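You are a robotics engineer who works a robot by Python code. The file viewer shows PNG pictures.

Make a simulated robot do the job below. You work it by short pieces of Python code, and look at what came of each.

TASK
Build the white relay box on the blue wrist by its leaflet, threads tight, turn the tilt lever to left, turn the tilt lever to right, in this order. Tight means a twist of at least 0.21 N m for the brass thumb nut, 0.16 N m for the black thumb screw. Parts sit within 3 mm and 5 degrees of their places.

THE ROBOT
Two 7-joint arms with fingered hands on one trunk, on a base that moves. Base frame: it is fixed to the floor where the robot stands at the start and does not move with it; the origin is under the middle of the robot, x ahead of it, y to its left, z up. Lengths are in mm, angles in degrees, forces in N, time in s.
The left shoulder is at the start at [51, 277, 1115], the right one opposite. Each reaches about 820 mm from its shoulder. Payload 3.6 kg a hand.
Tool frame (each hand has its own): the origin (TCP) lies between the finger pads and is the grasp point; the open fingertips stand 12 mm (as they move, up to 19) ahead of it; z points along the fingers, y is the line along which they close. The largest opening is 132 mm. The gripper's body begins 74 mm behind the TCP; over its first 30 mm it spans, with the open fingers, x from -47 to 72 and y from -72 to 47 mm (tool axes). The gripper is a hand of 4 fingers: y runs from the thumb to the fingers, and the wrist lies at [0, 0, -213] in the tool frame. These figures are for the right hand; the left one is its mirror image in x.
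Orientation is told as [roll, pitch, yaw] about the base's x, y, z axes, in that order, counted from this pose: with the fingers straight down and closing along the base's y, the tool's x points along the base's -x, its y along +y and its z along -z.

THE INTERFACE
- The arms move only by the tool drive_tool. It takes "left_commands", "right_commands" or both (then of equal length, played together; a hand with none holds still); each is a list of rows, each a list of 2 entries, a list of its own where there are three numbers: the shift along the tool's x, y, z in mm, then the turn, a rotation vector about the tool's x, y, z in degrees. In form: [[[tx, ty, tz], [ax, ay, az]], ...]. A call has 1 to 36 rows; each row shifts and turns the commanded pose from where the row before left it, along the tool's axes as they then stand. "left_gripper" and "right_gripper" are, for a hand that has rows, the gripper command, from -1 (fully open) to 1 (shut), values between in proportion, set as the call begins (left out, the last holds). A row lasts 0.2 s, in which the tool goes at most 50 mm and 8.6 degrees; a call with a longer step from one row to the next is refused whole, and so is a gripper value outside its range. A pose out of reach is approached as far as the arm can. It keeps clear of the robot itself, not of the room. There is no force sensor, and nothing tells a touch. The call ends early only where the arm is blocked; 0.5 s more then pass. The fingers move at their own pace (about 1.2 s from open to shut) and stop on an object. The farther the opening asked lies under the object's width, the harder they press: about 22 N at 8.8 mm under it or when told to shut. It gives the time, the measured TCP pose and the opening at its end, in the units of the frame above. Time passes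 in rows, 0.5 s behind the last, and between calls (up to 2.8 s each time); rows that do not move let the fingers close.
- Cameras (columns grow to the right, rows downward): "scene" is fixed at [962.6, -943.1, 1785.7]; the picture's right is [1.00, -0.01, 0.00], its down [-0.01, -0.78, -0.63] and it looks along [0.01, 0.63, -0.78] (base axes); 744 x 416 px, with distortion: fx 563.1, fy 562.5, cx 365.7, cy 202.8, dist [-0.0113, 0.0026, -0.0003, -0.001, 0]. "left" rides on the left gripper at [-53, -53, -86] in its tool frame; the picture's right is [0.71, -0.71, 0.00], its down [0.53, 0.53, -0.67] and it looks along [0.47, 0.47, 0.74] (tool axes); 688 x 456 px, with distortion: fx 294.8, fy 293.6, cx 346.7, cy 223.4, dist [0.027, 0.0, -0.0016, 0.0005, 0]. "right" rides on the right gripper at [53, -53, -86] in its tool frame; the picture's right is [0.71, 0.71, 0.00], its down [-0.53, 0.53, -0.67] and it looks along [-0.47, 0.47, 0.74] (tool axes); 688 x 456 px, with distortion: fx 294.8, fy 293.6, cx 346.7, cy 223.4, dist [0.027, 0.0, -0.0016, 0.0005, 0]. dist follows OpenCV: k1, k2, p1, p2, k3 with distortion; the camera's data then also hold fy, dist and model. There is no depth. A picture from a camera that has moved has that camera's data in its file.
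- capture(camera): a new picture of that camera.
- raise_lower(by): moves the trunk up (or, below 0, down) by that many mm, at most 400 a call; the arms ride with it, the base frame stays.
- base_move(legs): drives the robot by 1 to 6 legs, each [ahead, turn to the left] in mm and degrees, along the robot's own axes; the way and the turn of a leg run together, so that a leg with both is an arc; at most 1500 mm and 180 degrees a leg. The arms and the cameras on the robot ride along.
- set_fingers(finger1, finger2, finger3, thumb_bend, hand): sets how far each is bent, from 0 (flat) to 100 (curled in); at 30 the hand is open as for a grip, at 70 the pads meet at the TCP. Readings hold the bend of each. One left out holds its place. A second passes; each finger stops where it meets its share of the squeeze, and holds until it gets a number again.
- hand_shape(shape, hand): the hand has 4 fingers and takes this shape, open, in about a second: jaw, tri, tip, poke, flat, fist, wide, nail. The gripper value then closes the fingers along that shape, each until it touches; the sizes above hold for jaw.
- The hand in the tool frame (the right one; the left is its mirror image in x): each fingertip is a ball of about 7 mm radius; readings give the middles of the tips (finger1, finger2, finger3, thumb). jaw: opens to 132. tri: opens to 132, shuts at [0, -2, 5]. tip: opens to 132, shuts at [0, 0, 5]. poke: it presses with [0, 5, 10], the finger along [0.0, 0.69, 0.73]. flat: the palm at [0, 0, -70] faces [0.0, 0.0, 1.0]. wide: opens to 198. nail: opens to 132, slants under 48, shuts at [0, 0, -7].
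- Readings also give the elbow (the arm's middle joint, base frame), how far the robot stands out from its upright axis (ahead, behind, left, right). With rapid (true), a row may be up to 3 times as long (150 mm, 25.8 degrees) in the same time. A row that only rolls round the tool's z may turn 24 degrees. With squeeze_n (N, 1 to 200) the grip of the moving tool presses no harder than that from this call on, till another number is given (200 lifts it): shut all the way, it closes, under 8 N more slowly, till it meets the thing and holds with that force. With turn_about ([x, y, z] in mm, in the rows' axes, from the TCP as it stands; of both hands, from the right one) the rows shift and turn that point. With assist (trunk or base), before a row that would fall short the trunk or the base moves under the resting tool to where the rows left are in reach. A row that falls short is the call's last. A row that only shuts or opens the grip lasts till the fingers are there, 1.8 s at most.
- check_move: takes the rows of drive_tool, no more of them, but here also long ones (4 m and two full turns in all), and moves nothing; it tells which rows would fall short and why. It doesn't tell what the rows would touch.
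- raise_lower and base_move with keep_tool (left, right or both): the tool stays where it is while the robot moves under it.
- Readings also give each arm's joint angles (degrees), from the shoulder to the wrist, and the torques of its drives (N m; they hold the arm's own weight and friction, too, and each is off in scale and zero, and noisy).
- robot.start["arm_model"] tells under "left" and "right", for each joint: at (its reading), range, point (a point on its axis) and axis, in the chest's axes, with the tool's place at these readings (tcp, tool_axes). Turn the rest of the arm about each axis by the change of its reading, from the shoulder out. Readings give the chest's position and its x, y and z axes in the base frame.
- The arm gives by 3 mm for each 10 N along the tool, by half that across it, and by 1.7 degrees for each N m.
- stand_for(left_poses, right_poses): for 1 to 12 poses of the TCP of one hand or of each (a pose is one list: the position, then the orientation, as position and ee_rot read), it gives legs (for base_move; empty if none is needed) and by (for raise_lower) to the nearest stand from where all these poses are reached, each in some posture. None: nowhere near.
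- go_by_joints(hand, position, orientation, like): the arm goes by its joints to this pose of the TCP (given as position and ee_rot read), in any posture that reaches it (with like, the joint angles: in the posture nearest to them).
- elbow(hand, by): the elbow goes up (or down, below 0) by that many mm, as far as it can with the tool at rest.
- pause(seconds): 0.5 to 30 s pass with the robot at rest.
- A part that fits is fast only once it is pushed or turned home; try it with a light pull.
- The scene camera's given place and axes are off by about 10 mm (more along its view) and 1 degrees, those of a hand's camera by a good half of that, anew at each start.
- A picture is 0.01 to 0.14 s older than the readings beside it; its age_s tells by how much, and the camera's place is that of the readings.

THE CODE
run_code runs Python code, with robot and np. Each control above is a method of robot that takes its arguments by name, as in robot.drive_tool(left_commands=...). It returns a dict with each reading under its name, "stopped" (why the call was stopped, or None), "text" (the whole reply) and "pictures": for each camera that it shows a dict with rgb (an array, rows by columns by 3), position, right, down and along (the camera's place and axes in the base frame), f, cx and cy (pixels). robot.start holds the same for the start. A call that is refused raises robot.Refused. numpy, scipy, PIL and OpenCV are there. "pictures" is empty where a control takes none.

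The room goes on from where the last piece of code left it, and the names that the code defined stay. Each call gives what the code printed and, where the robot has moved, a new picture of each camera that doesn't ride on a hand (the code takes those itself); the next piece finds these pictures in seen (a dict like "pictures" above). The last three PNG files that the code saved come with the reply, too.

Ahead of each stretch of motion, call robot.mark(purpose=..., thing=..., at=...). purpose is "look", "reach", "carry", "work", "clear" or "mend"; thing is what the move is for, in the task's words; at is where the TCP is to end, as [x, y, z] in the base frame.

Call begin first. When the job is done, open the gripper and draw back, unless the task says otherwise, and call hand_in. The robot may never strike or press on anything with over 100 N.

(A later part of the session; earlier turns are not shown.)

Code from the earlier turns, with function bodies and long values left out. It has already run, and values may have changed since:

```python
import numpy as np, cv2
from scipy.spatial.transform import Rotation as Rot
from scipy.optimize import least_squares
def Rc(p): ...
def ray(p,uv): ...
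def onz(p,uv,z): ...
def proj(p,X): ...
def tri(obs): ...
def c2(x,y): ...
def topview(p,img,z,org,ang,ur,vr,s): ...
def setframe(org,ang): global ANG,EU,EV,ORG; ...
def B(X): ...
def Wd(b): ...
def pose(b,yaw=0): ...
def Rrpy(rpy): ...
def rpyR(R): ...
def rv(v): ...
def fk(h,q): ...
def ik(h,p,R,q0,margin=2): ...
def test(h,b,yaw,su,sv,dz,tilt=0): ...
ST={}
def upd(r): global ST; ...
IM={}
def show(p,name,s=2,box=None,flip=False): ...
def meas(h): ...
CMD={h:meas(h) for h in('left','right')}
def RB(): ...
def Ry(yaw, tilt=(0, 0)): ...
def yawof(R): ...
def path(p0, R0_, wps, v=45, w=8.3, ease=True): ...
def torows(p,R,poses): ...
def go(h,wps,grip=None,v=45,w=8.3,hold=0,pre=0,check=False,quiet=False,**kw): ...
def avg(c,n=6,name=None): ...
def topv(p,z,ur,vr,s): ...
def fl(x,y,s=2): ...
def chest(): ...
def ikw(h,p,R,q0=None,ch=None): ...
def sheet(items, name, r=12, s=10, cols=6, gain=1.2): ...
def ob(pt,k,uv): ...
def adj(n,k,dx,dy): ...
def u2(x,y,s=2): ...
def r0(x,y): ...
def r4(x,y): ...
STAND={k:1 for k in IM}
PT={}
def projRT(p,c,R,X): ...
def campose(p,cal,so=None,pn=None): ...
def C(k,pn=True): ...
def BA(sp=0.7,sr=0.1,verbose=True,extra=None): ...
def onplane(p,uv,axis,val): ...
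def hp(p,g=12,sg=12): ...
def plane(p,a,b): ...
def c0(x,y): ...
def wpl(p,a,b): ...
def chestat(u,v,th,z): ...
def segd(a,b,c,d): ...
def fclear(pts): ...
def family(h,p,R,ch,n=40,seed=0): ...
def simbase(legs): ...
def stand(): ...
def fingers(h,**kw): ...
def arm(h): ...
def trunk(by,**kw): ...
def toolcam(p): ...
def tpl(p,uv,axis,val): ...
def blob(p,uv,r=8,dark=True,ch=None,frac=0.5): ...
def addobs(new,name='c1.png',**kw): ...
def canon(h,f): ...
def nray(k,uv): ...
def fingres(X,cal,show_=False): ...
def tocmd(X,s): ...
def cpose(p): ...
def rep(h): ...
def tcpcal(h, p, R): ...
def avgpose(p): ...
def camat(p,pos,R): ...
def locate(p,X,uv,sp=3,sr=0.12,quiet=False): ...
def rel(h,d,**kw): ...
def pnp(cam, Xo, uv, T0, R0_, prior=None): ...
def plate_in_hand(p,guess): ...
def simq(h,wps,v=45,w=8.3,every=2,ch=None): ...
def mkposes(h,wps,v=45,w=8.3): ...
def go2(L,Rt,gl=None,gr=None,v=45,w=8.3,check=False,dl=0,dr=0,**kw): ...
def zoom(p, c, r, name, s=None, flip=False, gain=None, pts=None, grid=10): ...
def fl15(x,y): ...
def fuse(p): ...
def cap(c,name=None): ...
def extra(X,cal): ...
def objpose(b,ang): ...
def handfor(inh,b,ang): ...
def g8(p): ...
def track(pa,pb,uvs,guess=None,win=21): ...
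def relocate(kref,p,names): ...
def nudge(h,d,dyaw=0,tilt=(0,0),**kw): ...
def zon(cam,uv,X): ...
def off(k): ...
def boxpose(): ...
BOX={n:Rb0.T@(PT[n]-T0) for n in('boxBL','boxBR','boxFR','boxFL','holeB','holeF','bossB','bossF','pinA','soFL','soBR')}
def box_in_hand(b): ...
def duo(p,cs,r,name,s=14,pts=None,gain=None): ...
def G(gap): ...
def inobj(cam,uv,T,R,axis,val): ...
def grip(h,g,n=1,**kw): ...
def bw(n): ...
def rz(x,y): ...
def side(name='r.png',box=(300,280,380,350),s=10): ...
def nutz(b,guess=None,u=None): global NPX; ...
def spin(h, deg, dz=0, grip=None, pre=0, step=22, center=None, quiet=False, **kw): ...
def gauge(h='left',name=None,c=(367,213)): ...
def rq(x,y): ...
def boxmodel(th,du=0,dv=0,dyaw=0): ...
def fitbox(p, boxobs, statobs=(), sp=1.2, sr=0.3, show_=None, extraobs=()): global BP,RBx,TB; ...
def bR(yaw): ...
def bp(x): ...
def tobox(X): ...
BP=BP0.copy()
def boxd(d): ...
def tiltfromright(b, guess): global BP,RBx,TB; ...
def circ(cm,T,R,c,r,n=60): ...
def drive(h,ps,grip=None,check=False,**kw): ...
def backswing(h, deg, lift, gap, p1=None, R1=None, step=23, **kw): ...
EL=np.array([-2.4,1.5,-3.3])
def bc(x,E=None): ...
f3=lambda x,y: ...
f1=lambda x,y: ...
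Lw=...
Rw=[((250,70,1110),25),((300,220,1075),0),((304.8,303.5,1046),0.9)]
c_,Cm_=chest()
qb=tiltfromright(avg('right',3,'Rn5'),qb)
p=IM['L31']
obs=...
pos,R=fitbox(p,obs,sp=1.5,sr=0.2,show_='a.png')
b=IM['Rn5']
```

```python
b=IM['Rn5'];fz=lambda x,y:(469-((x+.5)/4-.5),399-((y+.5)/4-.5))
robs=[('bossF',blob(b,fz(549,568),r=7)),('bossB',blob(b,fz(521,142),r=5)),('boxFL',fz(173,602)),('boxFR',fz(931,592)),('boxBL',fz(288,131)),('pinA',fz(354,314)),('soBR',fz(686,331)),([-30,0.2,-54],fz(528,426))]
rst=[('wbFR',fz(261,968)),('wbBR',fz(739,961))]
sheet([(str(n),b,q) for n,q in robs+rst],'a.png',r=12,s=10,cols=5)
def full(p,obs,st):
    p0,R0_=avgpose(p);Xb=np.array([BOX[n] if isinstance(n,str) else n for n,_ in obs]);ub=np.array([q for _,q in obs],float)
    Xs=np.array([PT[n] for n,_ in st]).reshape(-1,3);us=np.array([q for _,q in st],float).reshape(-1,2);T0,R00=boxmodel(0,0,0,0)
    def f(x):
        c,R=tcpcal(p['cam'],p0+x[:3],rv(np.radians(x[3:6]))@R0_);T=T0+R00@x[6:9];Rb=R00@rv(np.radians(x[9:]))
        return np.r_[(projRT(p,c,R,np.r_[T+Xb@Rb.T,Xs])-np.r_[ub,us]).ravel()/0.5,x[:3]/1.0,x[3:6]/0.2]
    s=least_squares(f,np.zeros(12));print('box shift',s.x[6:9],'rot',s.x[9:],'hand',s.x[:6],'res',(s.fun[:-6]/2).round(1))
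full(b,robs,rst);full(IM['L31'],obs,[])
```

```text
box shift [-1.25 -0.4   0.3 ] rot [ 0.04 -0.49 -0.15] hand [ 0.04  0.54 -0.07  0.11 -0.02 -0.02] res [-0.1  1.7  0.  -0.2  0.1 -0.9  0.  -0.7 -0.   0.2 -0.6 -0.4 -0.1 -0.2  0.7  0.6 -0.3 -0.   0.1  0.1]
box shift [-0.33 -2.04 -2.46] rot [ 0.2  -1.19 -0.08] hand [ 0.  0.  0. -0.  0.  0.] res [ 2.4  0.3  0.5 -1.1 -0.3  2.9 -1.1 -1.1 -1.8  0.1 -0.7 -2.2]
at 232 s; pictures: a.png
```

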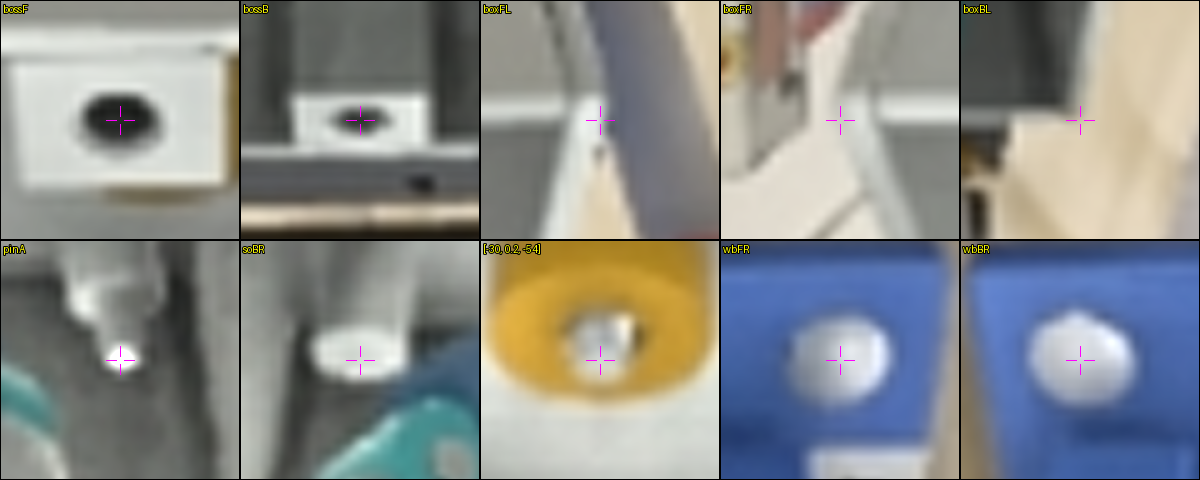

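```python
BP=np.array([-0.5,0,-0.2,-0.1]);TB,RBx=boxmodel(*BP);BPS=np.array([2.0,0.5,0.5,0.5])
ER=np.array([-1.8,0,-1.2])
Lw=[((-40,14,1080),-117),((-150,40,1115),-62),((-285,50,1115),0)]
Rw=[((250,70,1110),25),((300,215,1080),5,40),((304.8,303.5,1048),0.9,35)]
robot.mark(purpose='reach',thing='green circuit board',at=[float(x) for x in Wd((303,303.5,843))])
r=go2(Lw,Rw,gl=G(46),gr=G(48),w=14,rapid=True)
r=trunk(-160);stand();rep('left');rep('right');arm('right')
p=avg('right',4,'R22');STAND['R22']=3;show(p['rgb']*1.3,'a.png',2,flip=True)
p=avg('left',4,'L32');STAND['L32']=3;show(p['rgb']*1.2,'b.png',2,flip=True)
```

```text
left joints allow a turn about the tool's z of: [140.0, -210.0]
right joints allow a turn about the tool's z of: [240.0, -100.0]
left B [-287.19   50.95 1109.65] yaw -0.0 err [-2.19  0.95 -5.35] rot [-0.49  0.14 -0.01] read [-2.2 -0.1 -5.2] gap 46.9 q [ 111.   76. -122.  125.  -80.   57.  -31.]
right B [ 301.75  303.57 1045.93] yaw 1.1 err [-3.05  0.07 -2.07] rot [ 0.05 -0.02  0.17] read [-2.8 -0.1 -2.4] gap 71.9 q [ 72.  34. -61.  45.  77. -87. -68.]
['time_s: 237.5', 'trunk travel left (down, up): [-445.0, 230.0]', 'robot x, y, heading: [724.4, -562.9, 42.5]', 'chest position: [727.4, -558.5, 1170.1]']
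stand [  22.33 -310.75] th 0.4 chest z 1170.1
left B [-286.53   49.9   951.69] yaw -0.0 err [0.28 1.13 0.49] rot [ 0.02  0.04 -0.  ] read [0. 0. 0.] gap 46.9 q [ 75.  80. -76. 127. -88.  78. -28.]
right B [301.71 303.68 887.53] yaw 1.2 err [-0.24 -0.06  0.13] rot [ 0.07 -0.04 -0.  ] read [0. 0. 0.] gap 71.9 q [ 66.  30. -38.  47.  57. -95. -71.]
sh [ 300. -266. 1182.] el [ 378.   24. 1092.] wr [ 302.  303. 1102.] elbow read [ 377.   24. 1092.] leaflet clearance 122 fk err [ 0.34 -1.54  1.92]
at 237 s; pictures: scene, a.png, b.png
```

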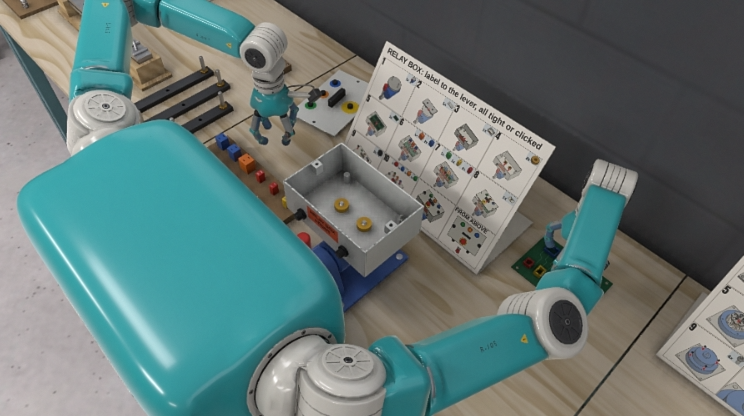

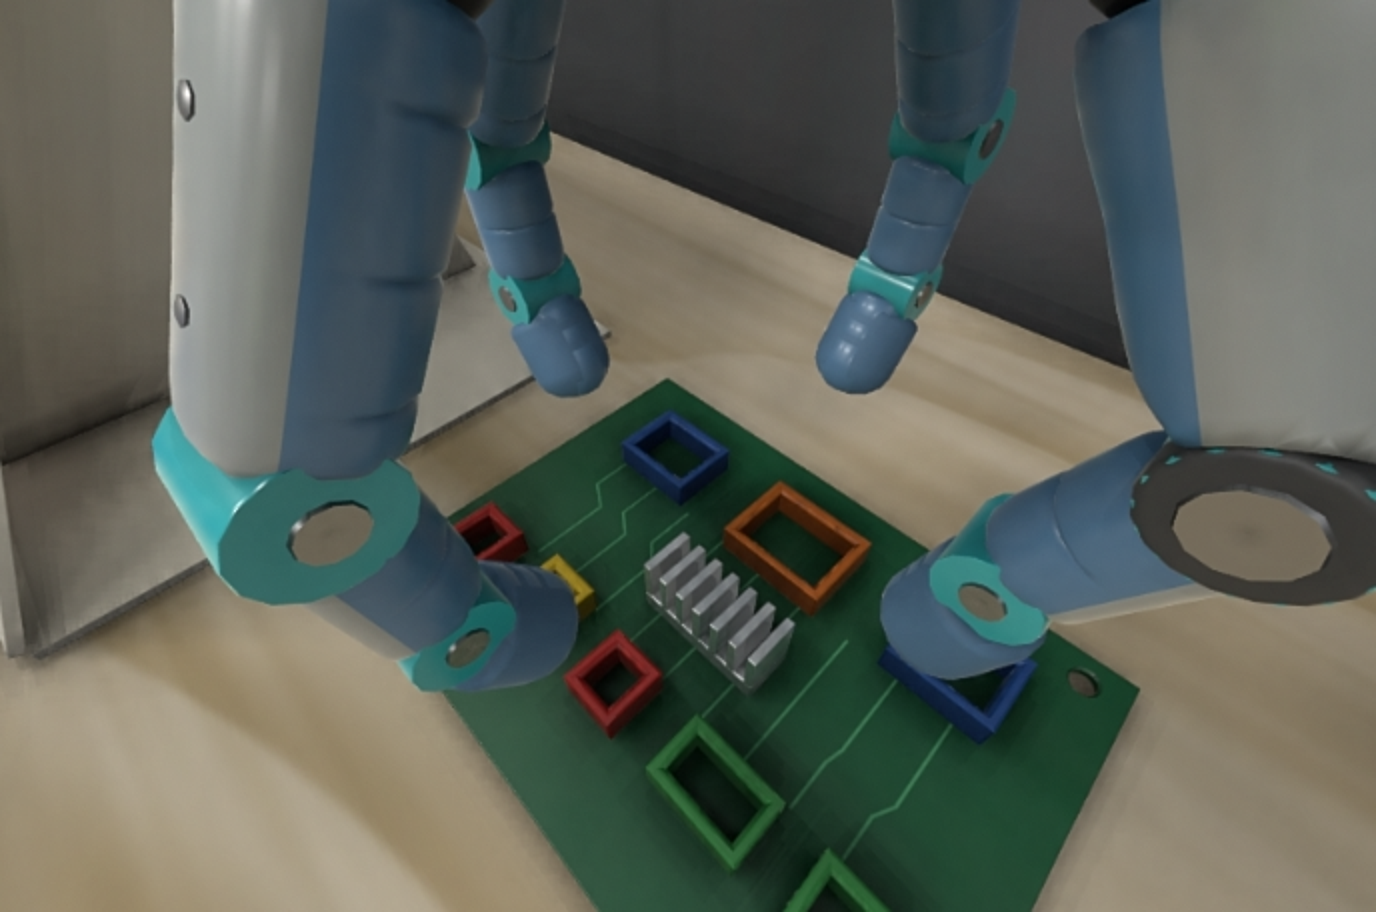

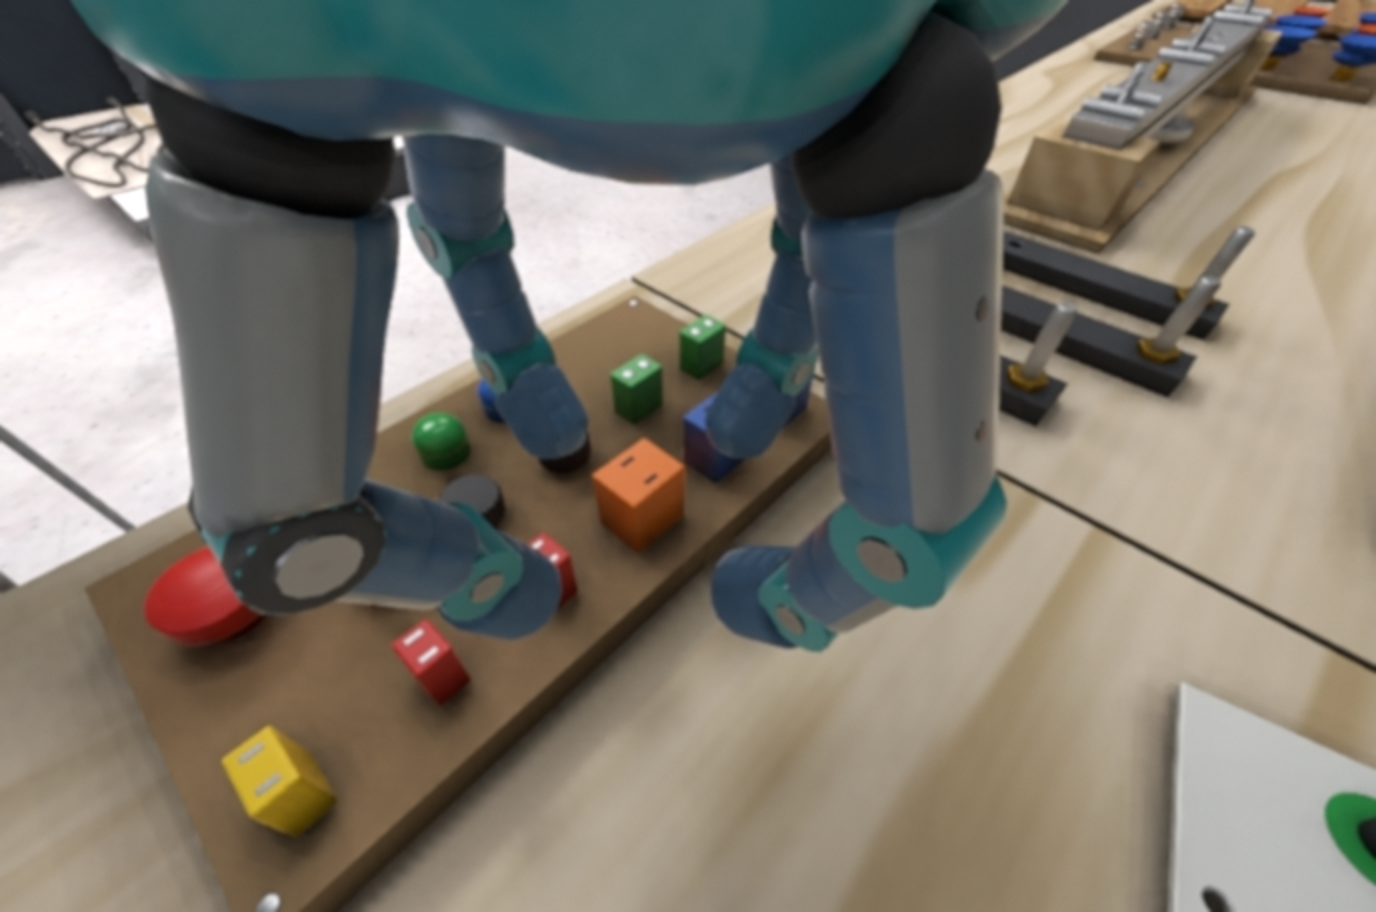

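```python
GW=lambda gap:1-2*gap/198
p=IM['R22'];print(ST['right_shape'],ST['right_fingertips'])
zoom(p,fl(715,640),110,'a.png',s=6,gain=2.4,grid=20)
sheet([('BL',p,fl(668,378)),('BR',p,fl(1139,689)),('hole',p,fl(1083,683))],'b.png',r=12,s=12,cols=3)
```

```text
wide [[42.3, -1.0, 5.2], [0.3, 43.5, 5.2], [-43.4, -0.4, 5.3], [0.6, -42.7, 4.8]]
a.png px = (220,25) + xy/6
at 237 s; pictures: a.png, b.png
```

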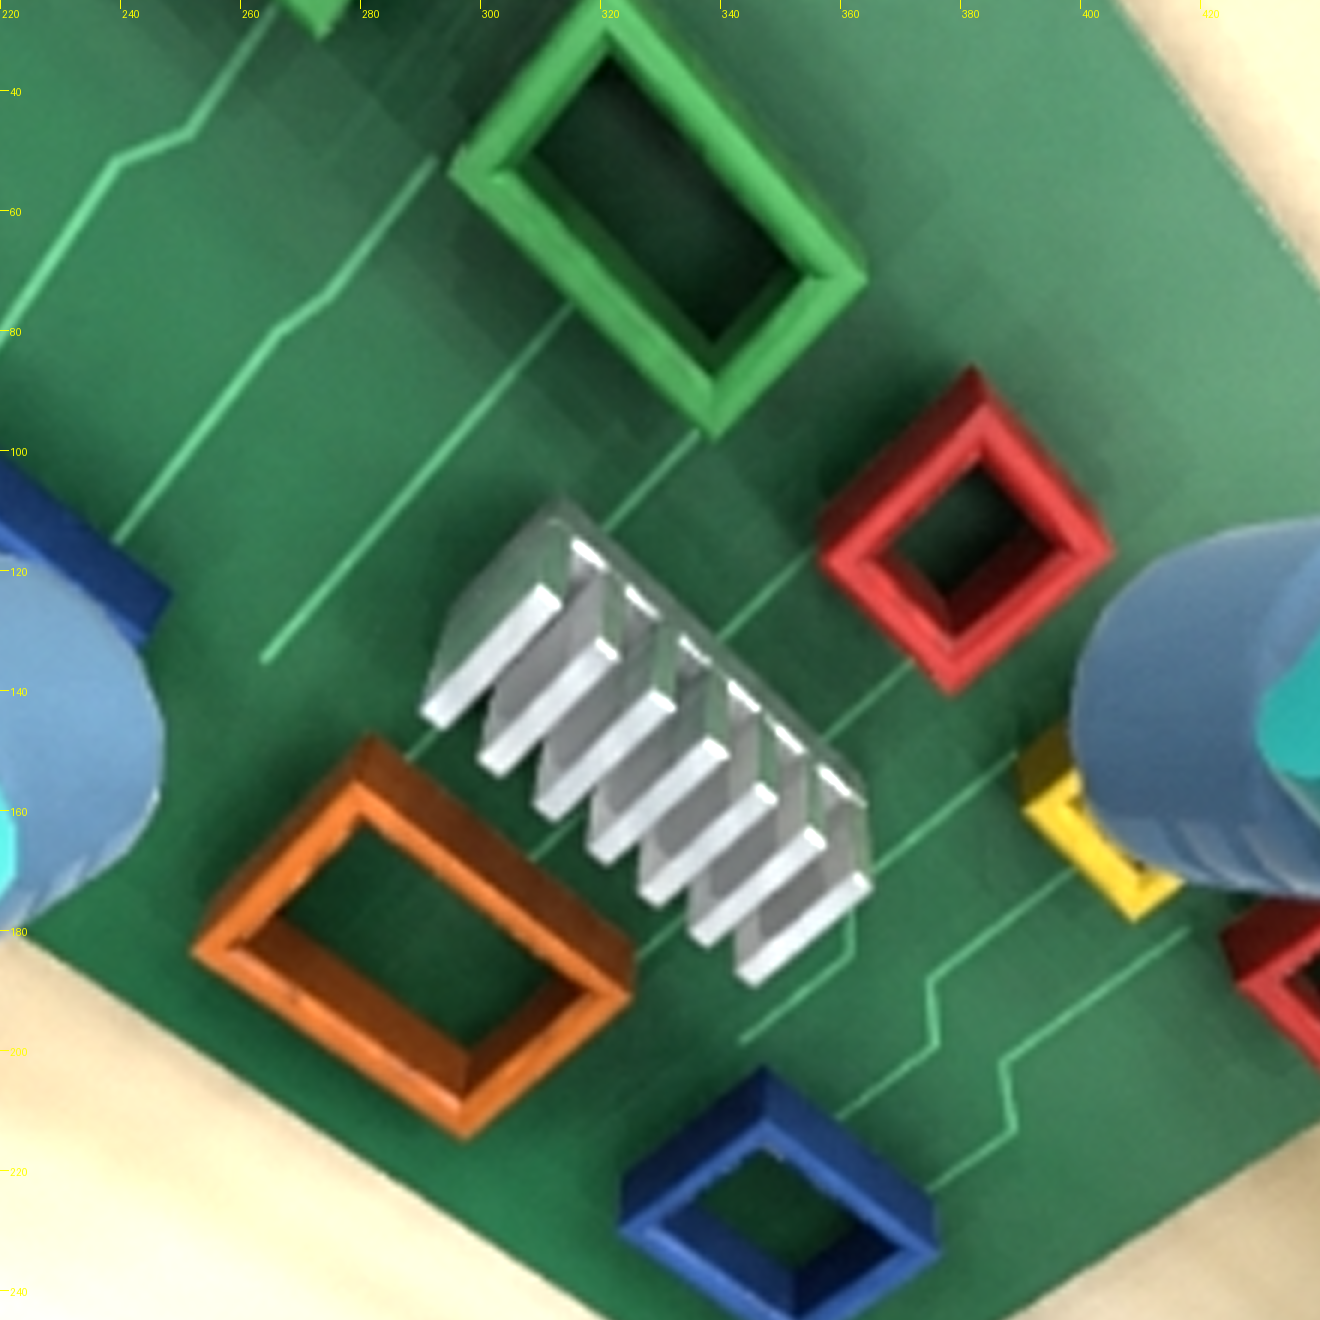

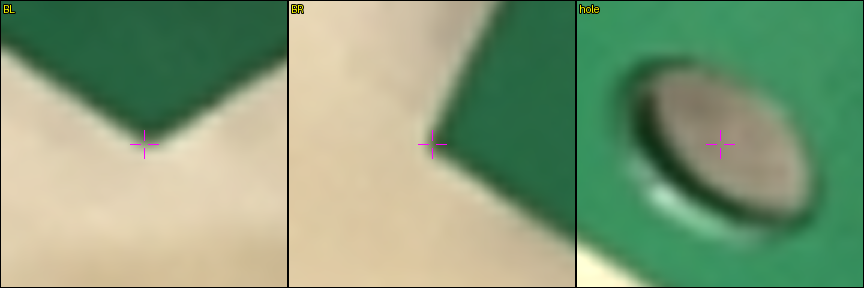

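```python
p=IM['R22'];cm=camat(p,*avgpose(p));f6=lambda x,y:(220+x/6,25+y/6)
hole=np.array(fl(1083,683))+[-2/12,4/12]
pix={'BL':(fl(668,378),820.4),'BR':(np.array(fl(1139,689))+[-0.4,0],820.4),'hole':(hole,820.4),
'hsFR':(f6(541,583),840.4),'hsBR':(f6(421,713),840.4),'hsBL':(f6(755,987),840.4),'hsFL':(f6(873,885),840.4),'hsFRb':(f6(560,495),820.4),
'oFR':(f6(355,779),830.4),'oBR':(f6(190,950),830.4),'oBL':(f6(465,1140),830.4),'oFL':(f6(633,996),830.4),'oFRb':(f6(370,733),820.4),
'rFR':(f6(985,405),830.4),'rBR':(f6(820,565),830.4),'rBL':(f6(950,695),830.4),'rFL':(f6(1115,550),830.4),'rFRb':(f6(974,365),820.4),
'gBR':(f6(447,174),830.4),'gBL':(f6(714,440),830.4),'gFL':(f6(869,279),830.4),'bFR':(f6(768,1115),830.4),'bBR':(f6(618,1227),830.4),'bFL':(f6(940,1252),830.4),'bFRb':(f6(765,1067),820.4)}
W={k:B(onz(cm,uv,z)) for k,(uv,z) in pix.items()}
for k,v in W.items():print(k,v.round(1))
print(np.linalg.norm(W['BR']-W['BL']),np.degrees(np.arctan2(*(W['BR']-W['BL'])[[1,0]])))
print('hand',B(avgpose(p)[0]))
```

```text
BL [223.1 362.8 820.4]
BR [385.1 364.5 820.4]
hole [375.5 356.5 820.4]
hsFR [322.6 295.  840.4]
hsBR [322.3 309.  840.4]
hsBL [287.  308.5 840.4]
hsFL [287.5 294.7 840.4]
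hsFRb [321.9 296.1 820.4]
oFR [320.2 322.5 830.4]
oBR [320.  346.7 830.4]
oBL [288.7 346.3 830.4]
oFL [289.  322.  830.4]
oFRb [319.8 323.5 820.4]
rFR [306.8 266.1 830.4]
rBR [306.5 282.5 830.4]
rBL [291.4 282.2 830.4]
rFL [291.7 265.7 830.4]
rFRb [306.4 266.2 820.4]
gBR [342.8 282.5 830.4]
gBL [318.6 281.8 830.4]
gFL [318.7 266.6 830.4]
bFR [270.3 322.9 830.4]
bBR [270.3 344.2 830.4]
bFL [244.5 322.9 830.4]
bFRb [269.1 324.3 820.4]
162.01175086178404 0.5926361834084506
hand [301.71 303.68 887.53]
at 237 s; pictures: none, as the robot has not moved
```

```python
r=go('right',[(B(CMD['right'][0])+[2.2,-1.0,-37],0.7,19)],grip=GW(48))
p=avg('right',4,'R23');STAND['R23']=3;show(p['rgb']*1.3,'a.png',2,flip=True);print(ST['right_fingertips'])
cm=camat(p,*avgpose(p));cm0=camat(IM['R22'],*avgpose(IM['R22']))
ks=['hsFR','hsBR','hsBL','hsFL','oFR','oFL','oBL','BL','hole','BR','rBR','gBL']
zz={'h':838,'o':828.4,'r':828.4,'g':828.4}
gs={k:proj(cm,onz(cm0,pix[k][0],820.4 if k in('BL','BR','hole') else zz[k[0]]))[0] for k in ks}
sheet([(k,p,gs[k]) for k in ks],'b.png',r=12,s=10)
```

```text
right joints allow a turn about the tool's z of: [260.0, -100.0]
right B [304.4  301.47 849.92] yaw 0.7 err [ 0.26 -1.27 -0.48] rot [-0.24  0.   -0.01] read [ 0.8 -1.5 -0.6] gap 52.0 q [ 64.  28. -39.  43.  56. -91. -72.]
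[[31.5, -0.2, 4.8], [0.3, 31.8, 5.2], [-32.1, 0.4, 5.5], [0.4, -33.3, 4.9]]
at 238 s; pictures: scene, a.png, b.png
```

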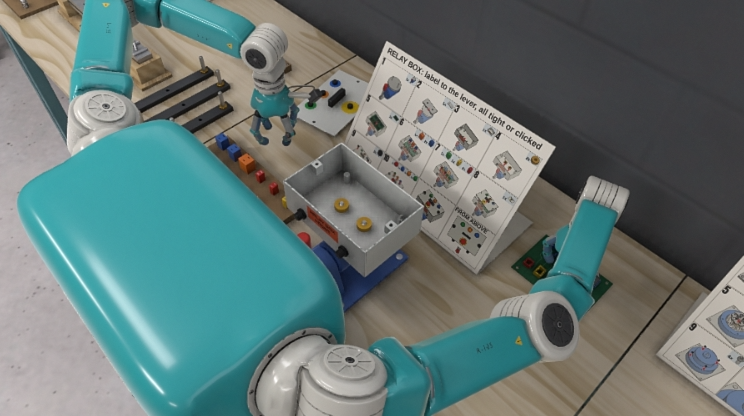

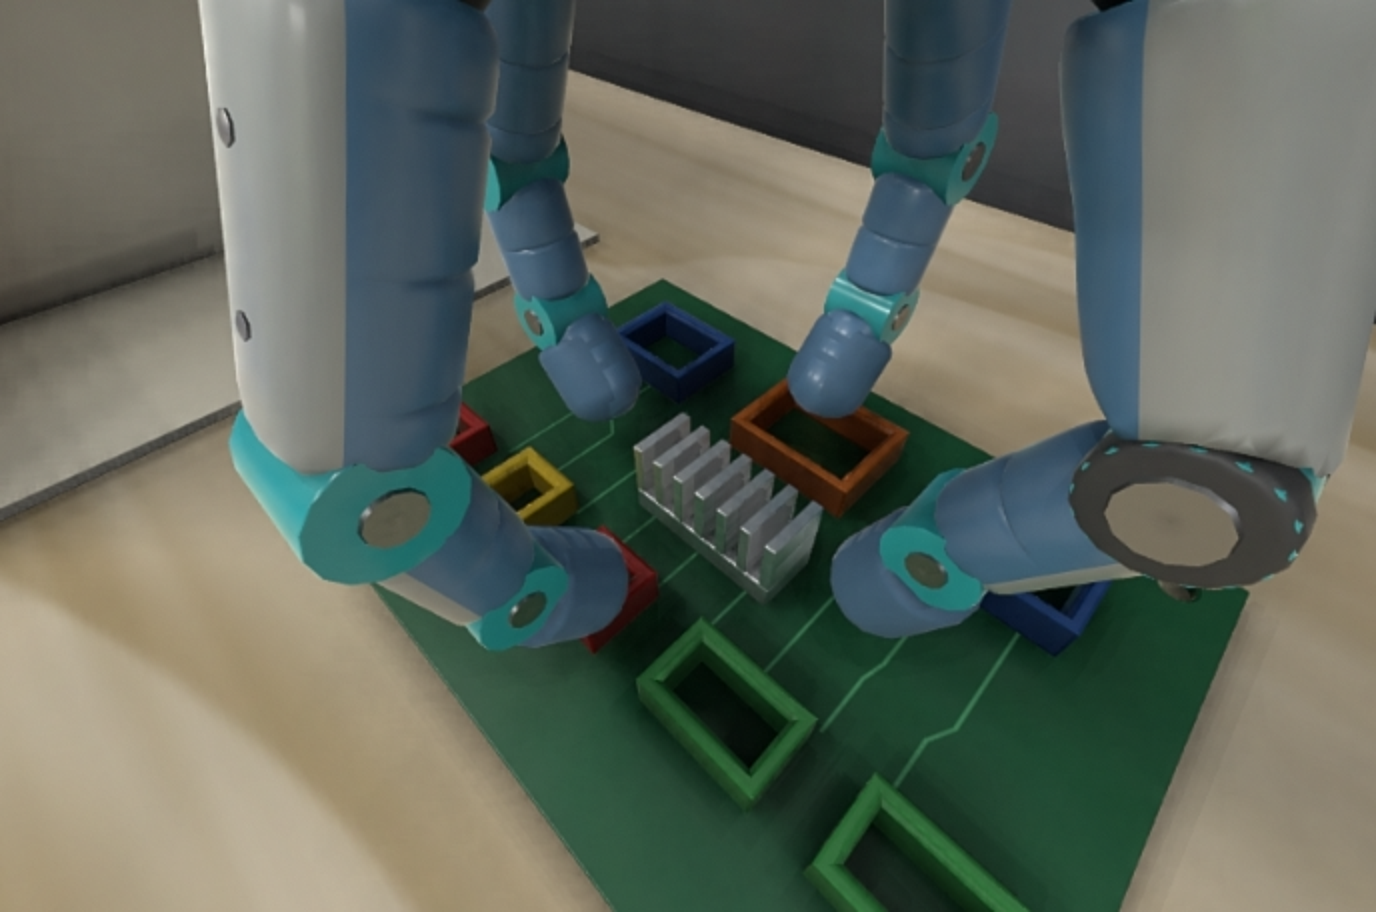

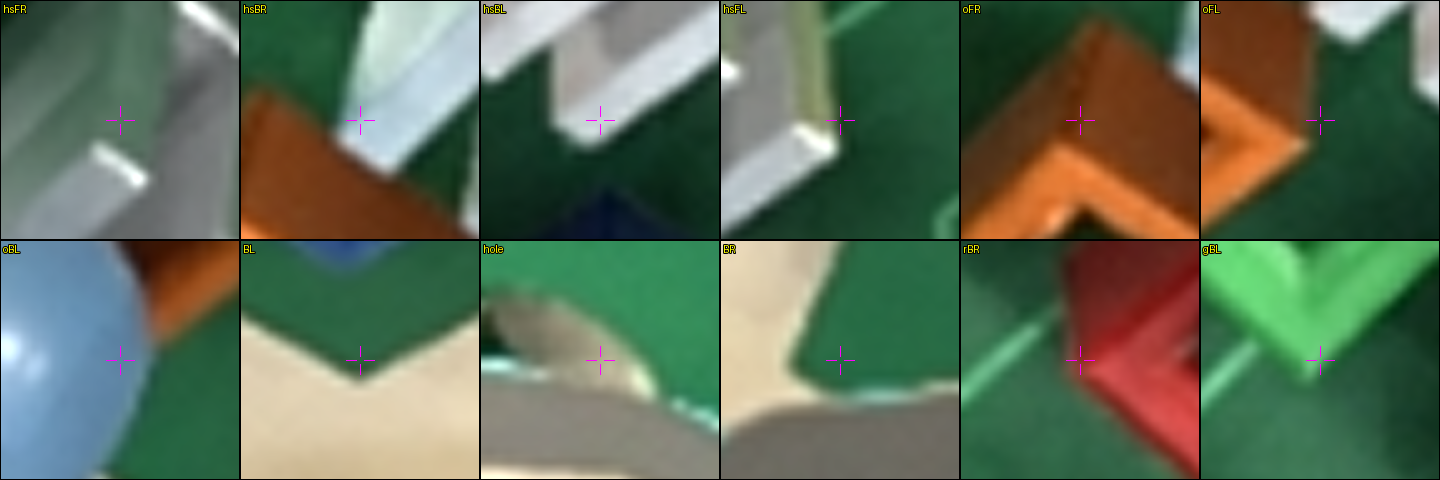

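```python
dd={'hsFR':(-2.7,2.2),'hsBR':(-2.3,2.0),'hsBL':(-1.3,2.8),'hsFL':(-0.2,3.0),'oFR':(-2.3,2.2),'oFL':(-1.0,2.5),'BL':(0,2.3),'BR':(-5.3,1.0),'gBL':(-1.2,2.4),'rBR':(0,1.0)}
ZP=819.6
def zof(k): return ZP+(0 if k in('BL','BR','hole') or k.endswith('b') else (18 if k[0]=='h' else 8))
W={k:onz(cm0,uv,zof(k)) for k,(uv,z) in pix.items()}
pos,R=locate(p,[W[k] for k in dd],[gs[k]+dd[k] for k in dd],sr=0.25)
hs=np.mean([W[k] for k in('hsFR','hsBR','hsBL','hsFL')],0)
print('hand',B(pos),'hs',B(hs),'height over board',pos[2]-ZP,'yaw',yawof(R),'tilt',RB().T@R[:,2])
print({k:B(v).round(1).tolist() for k,v in W.items()})
```

```text
locate: shift [-0.72  0.11 -2.44] rot [ 0.06 -0.2  -0.05] res px [ 0.6 -0.1 -0.1  0.4  0.5  0.1 -0.3 -0.2  0.2 -0.2 -0.  -0.1 -0.3  0.1 -0.1  0.1  0.  -1.1 -0.7  0.7]
hand [303.68 301.59 847.48] hs [303.82 302.99 837.6 ] height over board 27.878100399453388 yaw 0.6441196003403036 tilt [ 0. -0. -1.]
{'BL': [222.4, 363.4, 819.6], 'BR': [385.3, 365.1, 819.6], 'hole': [375.6, 357.1, 819.6], 'hsFR': [322.0, 296.1, 837.6], 'hsBR': [321.6, 310.3, 837.6], 'hsBL': [285.6, 309.8, 837.6], 'hsFL': [286.1, 295.7, 837.6], 'hsFRb': [321.8, 296.3, 819.6], 'oFR': [319.6, 324.0, 827.6], 'oBR': [319.4, 348.7, 827.6], 'oBL': [287.5, 348.4, 827.6], 'oFL': [287.8, 323.5, 827.6], 'oFRb': [319.6, 323.9, 819.6], 'rFR': [305.9, 266.5, 827.6], 'rBR': [305.6, 283.2, 827.6], 'rBL': [290.2, 282.9, 827.6], 'rFL': [290.5, 266.1, 827.6], 'rFRb': [306.2, 266.3, 819.6], 'gBR': [342.7, 283.2, 827.6], 'gBL': [318.0, 282.5, 827.6], 'gFL': [318.1, 267.0, 827.6], 'bFR': [268.6, 324.5, 827.6], 'bBR': [268.7, 346.2, 827.6], 'bFL': [242.3, 324.5, 827.6], 'bFRb': [268.6, 324.8, 819.6]}
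at 238 s; pictures: none, as the robot has not moved
```

```python
r=rel('right',[0.1,1.4,-7.3],v=8)
r=grip('right',GW(7),squeeze_n=12);rep('right')
p=avg('right',4,'R24');show(p['rgb']*1.3,'a.png',2,flip=True)
```

```text
right joints allow a turn about the tool's z of: [260.0, -100.0]
right B [305.2  303.1  843.38] yaw 0.6 err [ 0.95 -1.04  0.28] rot [-0.24 -0.05 -0.09] read [ 0.5 -1.2  1. ] gap 47.9 q [ 64.  28. -39.  41.  56. -90. -73.]
right t 239.8 gap 26.2 [67.0, 61.0, 66.0, 61.0] [[13.7, 0.1, 2.7], [0.0, 22.2, 5.9], [-15.7, 0.3, 2.9], [0.7, -23.0, 6.8]]
right B [304.42 303.82 843.28] yaw 0.7 err [ 0.18 -0.33  0.18] rot [-0.33 -0.01  0.  ] read [ 0.1 -0.9  0.8] gap 26.2 q [ 64.  27. -39.  41.  56. -90. -73.]
at 240 s; pictures: scene, a.png
```

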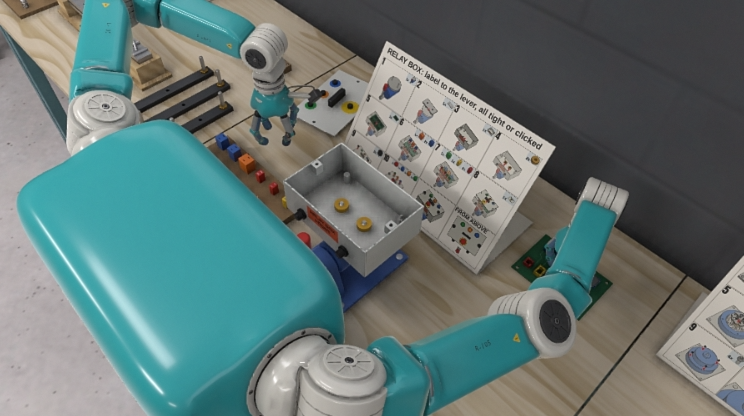

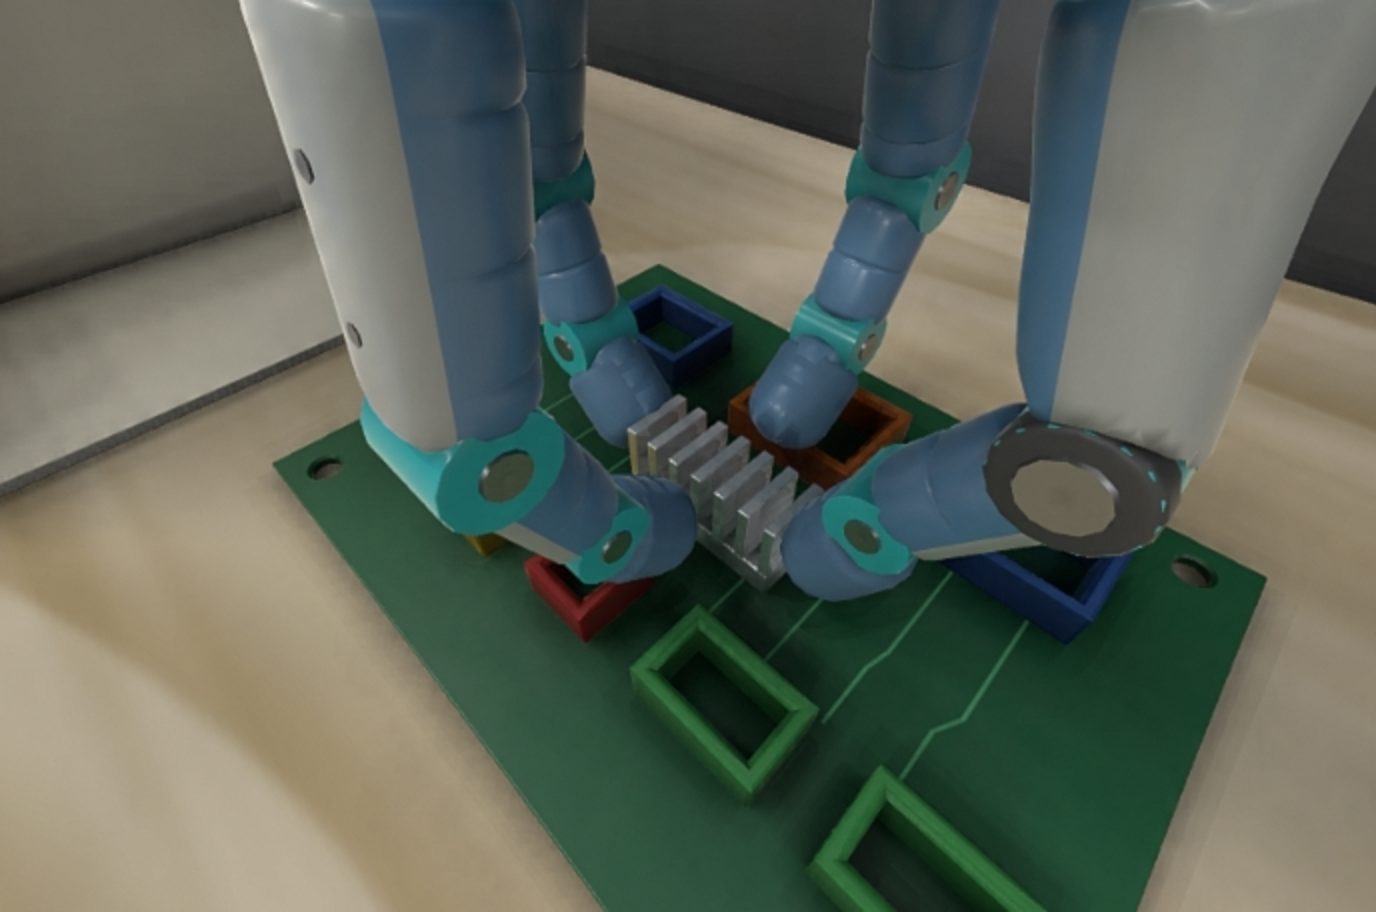

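```python
p=IM['R24'];tc=toolcam(p)
tips=np.array(ST['right_fingertips'])
zoom(p,fl(740,490),80,'a.png',s=6,gain=2.2,grid=20,pts=np.r_[proj(tc,tips),proj(tc,[[-k,0,4] for k in (7,15,20,25)])])
# board model: origin at the board's centre on its top face
ang=np.arctan2(*(B(W['BR'])-B(W['BL']))[[1,0]]);Rp=RB()@rv([0,0,ang]);Op=W['hole']-Rp@[71.9,50.9,0]
PCB={k:Rp.T@(v-Op) for k,v in W.items()};PCB['holeA']=np.array([-71.9,-50.9,0]);print({k:v.round(1).tolist() for k,v in PCB.items()})
PCB['FL']=-PCB['BR']
sheet([('holeA',p,fl(325,469)),('hole',p,fl(1194,572)),('FL',p,fl(273,465)),('BR',p,fl(1267,579)),('BL',p,fl(660,264)),('gBL',p,fl(698,617))],'b.png',r=14,s=8)
```

```text
a.png px = (237,130) + xy/6
{'BL': [-81.2, 58.8, 0.0], 'BR': [81.7, 58.8, 0.0], 'hole': [71.9, 50.9, 0.0], 'hsFR': [17.6, -9.6, 18.0], 'hsBR': [17.5, 4.7, 18.0], 'hsBL': [-18.6, 4.5, 18.0], 'hsFL': [-18.2, -9.6, 18.0], 'hsFRb': [17.4, -9.4, 0.0], 'oFR': [15.5, 18.3, 8.0], 'oBR': [15.6, 43.1, 8.0], 'oBL': [-16.3, 43.1, 8.0], 'oFL': [-16.3, 18.2, 8.0], 'oFRb': [15.6, 18.2, 0.0], 'rFR': [1.2, -39.0, 8.0], 'rBR': [1.1, -22.3, 8.0], 'rBL': [-14.3, -22.4, 8.0], 'rFL': [-14.2, -39.3, 8.0], 'rFRb': [1.5, -39.2, 0.0], 'gBR': [38.2, -22.7, 8.0], 'gBL': [13.5, -23.2, 8.0], 'gFL': [13.5, -38.6, 8.0], 'bFR': [-35.4, 19.4, 8.0], 'bBR': [-35.1, 41.1, 8.0], 'bFL': [-61.7, 19.6, 8.0], 'bFRb': [-35.4, 19.6, 0.0], 'holeA': [-71.9, -50.9, 0.0]}
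at 240 s; pictures: a.png, b.png
```

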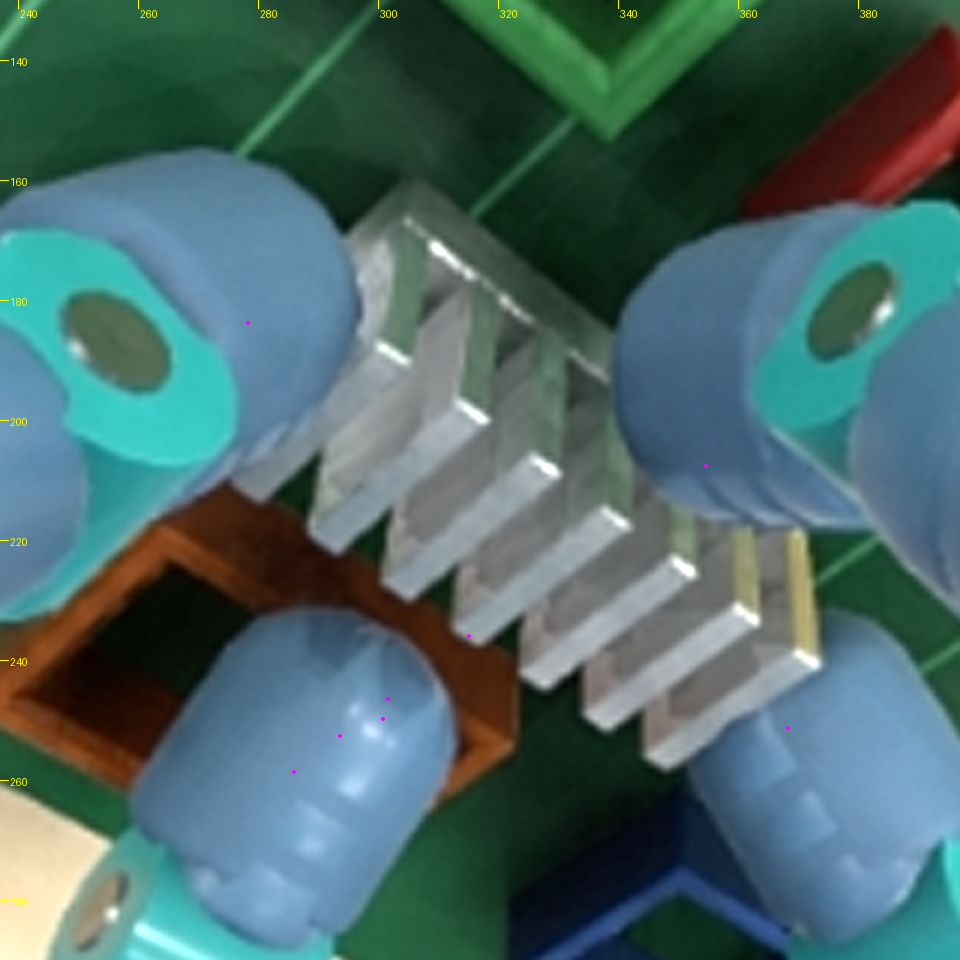

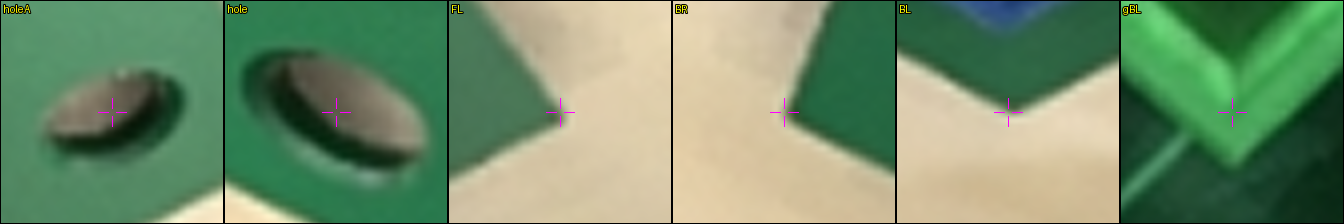

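```python
robot.mark(purpose='carry',thing='green circuit board',at=[float(x) for x in bw([0,-2.5,-26])])
r=rel('right',[0,0,26],v=9)
p=avg('right',4,'R25');show(p['rgb']*1.3,'a.png',2,flip=True)
pk={'holeA':np.array(fl(325,469))+[0.2,0.3],'hole':np.array(fl(1194,572))+[-0.3,0.7],'FL':np.array(fl(273,465))+[0.5,0.8],'BR':np.array(fl(1267,579))+[0.2,0.8],'BL':np.array(fl(660,264))+[0.3,0.7],'gBL':np.array(fl(698,617))+[0.3,7]}
q=track(IM['R24'],p,list(pk.values()),win=15);print((q-np.array(list(pk.values()))).round(1));print(ST['right_fingertips'])
sheet([(k,p,x) for k,x in zip(pk,q)],'b.png',r=14,s=8)
```

```text
right joints allow a turn about the tool's z of: [260.0, -100.0]
right B [303.44 303.88 868.89] yaw 0.5 err [-0.81 -0.26 -0.21] rot [-0.18  0.02 -0.18] read [-0.7 -0.5 -0.8] gap 26.3 q [ 65.  29. -38.  44.  56. -93. -72.]
[[ 7.5  4.3]
 [ 2.2 -6.6]
 [ 6.1  4.9]
 [ 8.3 -4.4]
 [ 1.9 -3.5]
 [ 2.2  3.9]]
[[12.5, -0.7, 1.4], [0.0, 22.2, 5.9], [-10.9, 0.4, 1.2], [0.3, -22.1, 6.5]]
at 241 s; pictures: scene, a.png, b.png
```

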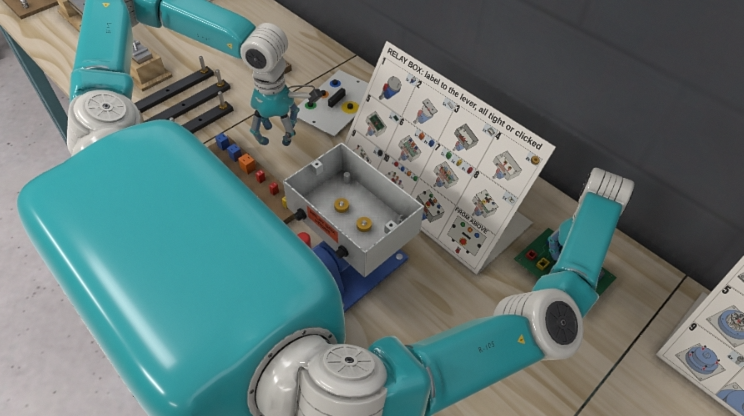

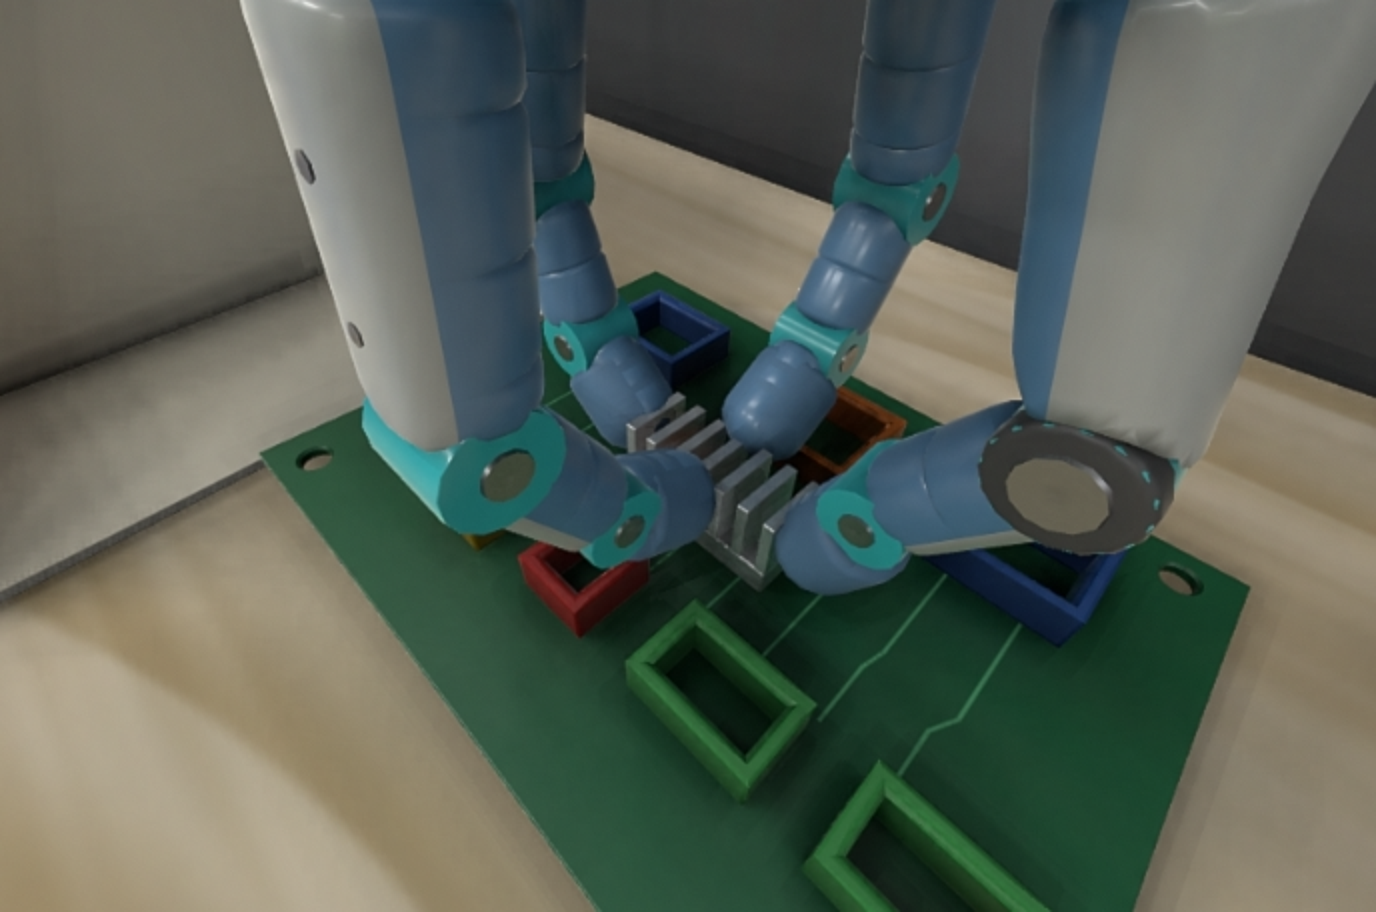

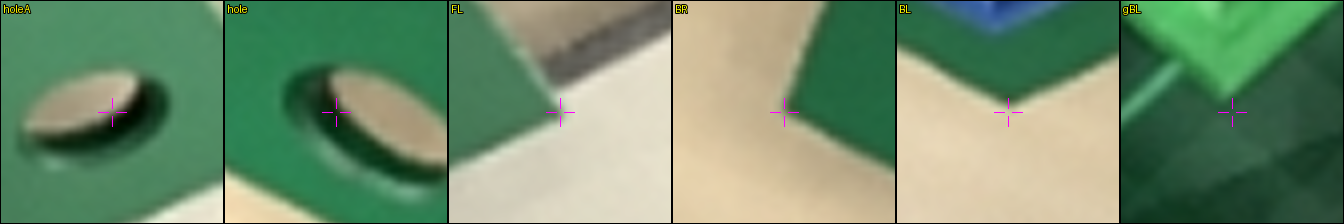

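```python
q25={'holeA':q[0]+[-2.4,1.0],'hole':q[1]+[4.4,2.6],'FL':q[2]+[0.3,0.6],'BR':q[3]+[-0.5,0.1],'BL':q[4]+[0,-0.5],'gBL':q[5]+[-0.7,-1.7]}
Rt0=np.diag([1.,1,1]);Rt0=Ry(0.7).T@RB()@rv([0,0,np.radians(0.6)])
def inhand(p,obs,model,T0,R0_):
    T,R,res=pnp(toolcam(p),[model[k] for k in obs],list(obs.values()),T0,R0_);print('in tool',T,'rot',np.degrees(Rot.from_matrix(R0_.T@R).as_rotvec()),'res',res.round(1));return T,R
q24=dict(pk)
inhand(IM['R24'],q24,PCB,np.array([0,0,21.]),Rt0)
INH=inhand(IM['R25'],q25,PCB,np.array([0,0,21.]),Rt0)
r=trunk(170);rep('right');rep('left')
p=avg('right',4,'R26');show(p['rgb']*1.3,'a.png',2,flip=True)
q=track(IM['R25'],p,list(q25.values()),win=15);print((q-np.array(list(q25.values()))).round(1));print(ST['right_fingertips'])
sheet([(k,p,x) for k,x in q25.items()],'b.png',r=14,s=8)
```

```text
in tool [-2.28 -0.66 21.97] rot [-0.12 -0.13  0.7 ] res [-1.4  1.7  0.4  0.3  0.1  1.  -0.7  0.7  2.2 -1.1  0.1 -2.4]
in tool [-1.56 -0.14 21.62] rot [-3.11  0.    0.69] res [-1.1  1.2  0.2  0.4  0.1  1.  -0.5  0.5  1.7 -0.9  0.2 -2. ]
['time_s: 243.5', 'trunk travel left (down, up): [-615.0, 60.0]', 'robot x, y, heading: [724.4, -562.9, 42.5]', 'chest position: [724.4, -560.3, 1337.6]']
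right B [ 305.06  303.38 1037.11] yaw 0.6 err [0.31 0.56 0.31] rot [0.02 0.09 0.05] read [0. 0. 0.] gap 26.3 q [ 63.  25. -28.  42.  46. -96. -75.]
left B [-286.01   52.62 1118.99] yaw -0.0 err [ 0.68  0.59 -0.21] rot [ 0.02  0.02 -0.01] read [0. 0. 0.] gap 46.9 q [ 57.  75. -55. 125. -92.  90. -28.]
[[ -3.1  -2.3]
 [ -4.1   3.5]
 [-13.5 -16.7]
 [-69.9 100.6]
 [-47.8  34.6]
 [ -0.3  -0.8]]
[[12.5, -0.7, 1.4], [0.0, 22.2, 5.9], [-10.9, 0.4, 1.2], [0.3, -22.1, 6.5]]
at 243 s; pictures: scene, a.png, b.png
```

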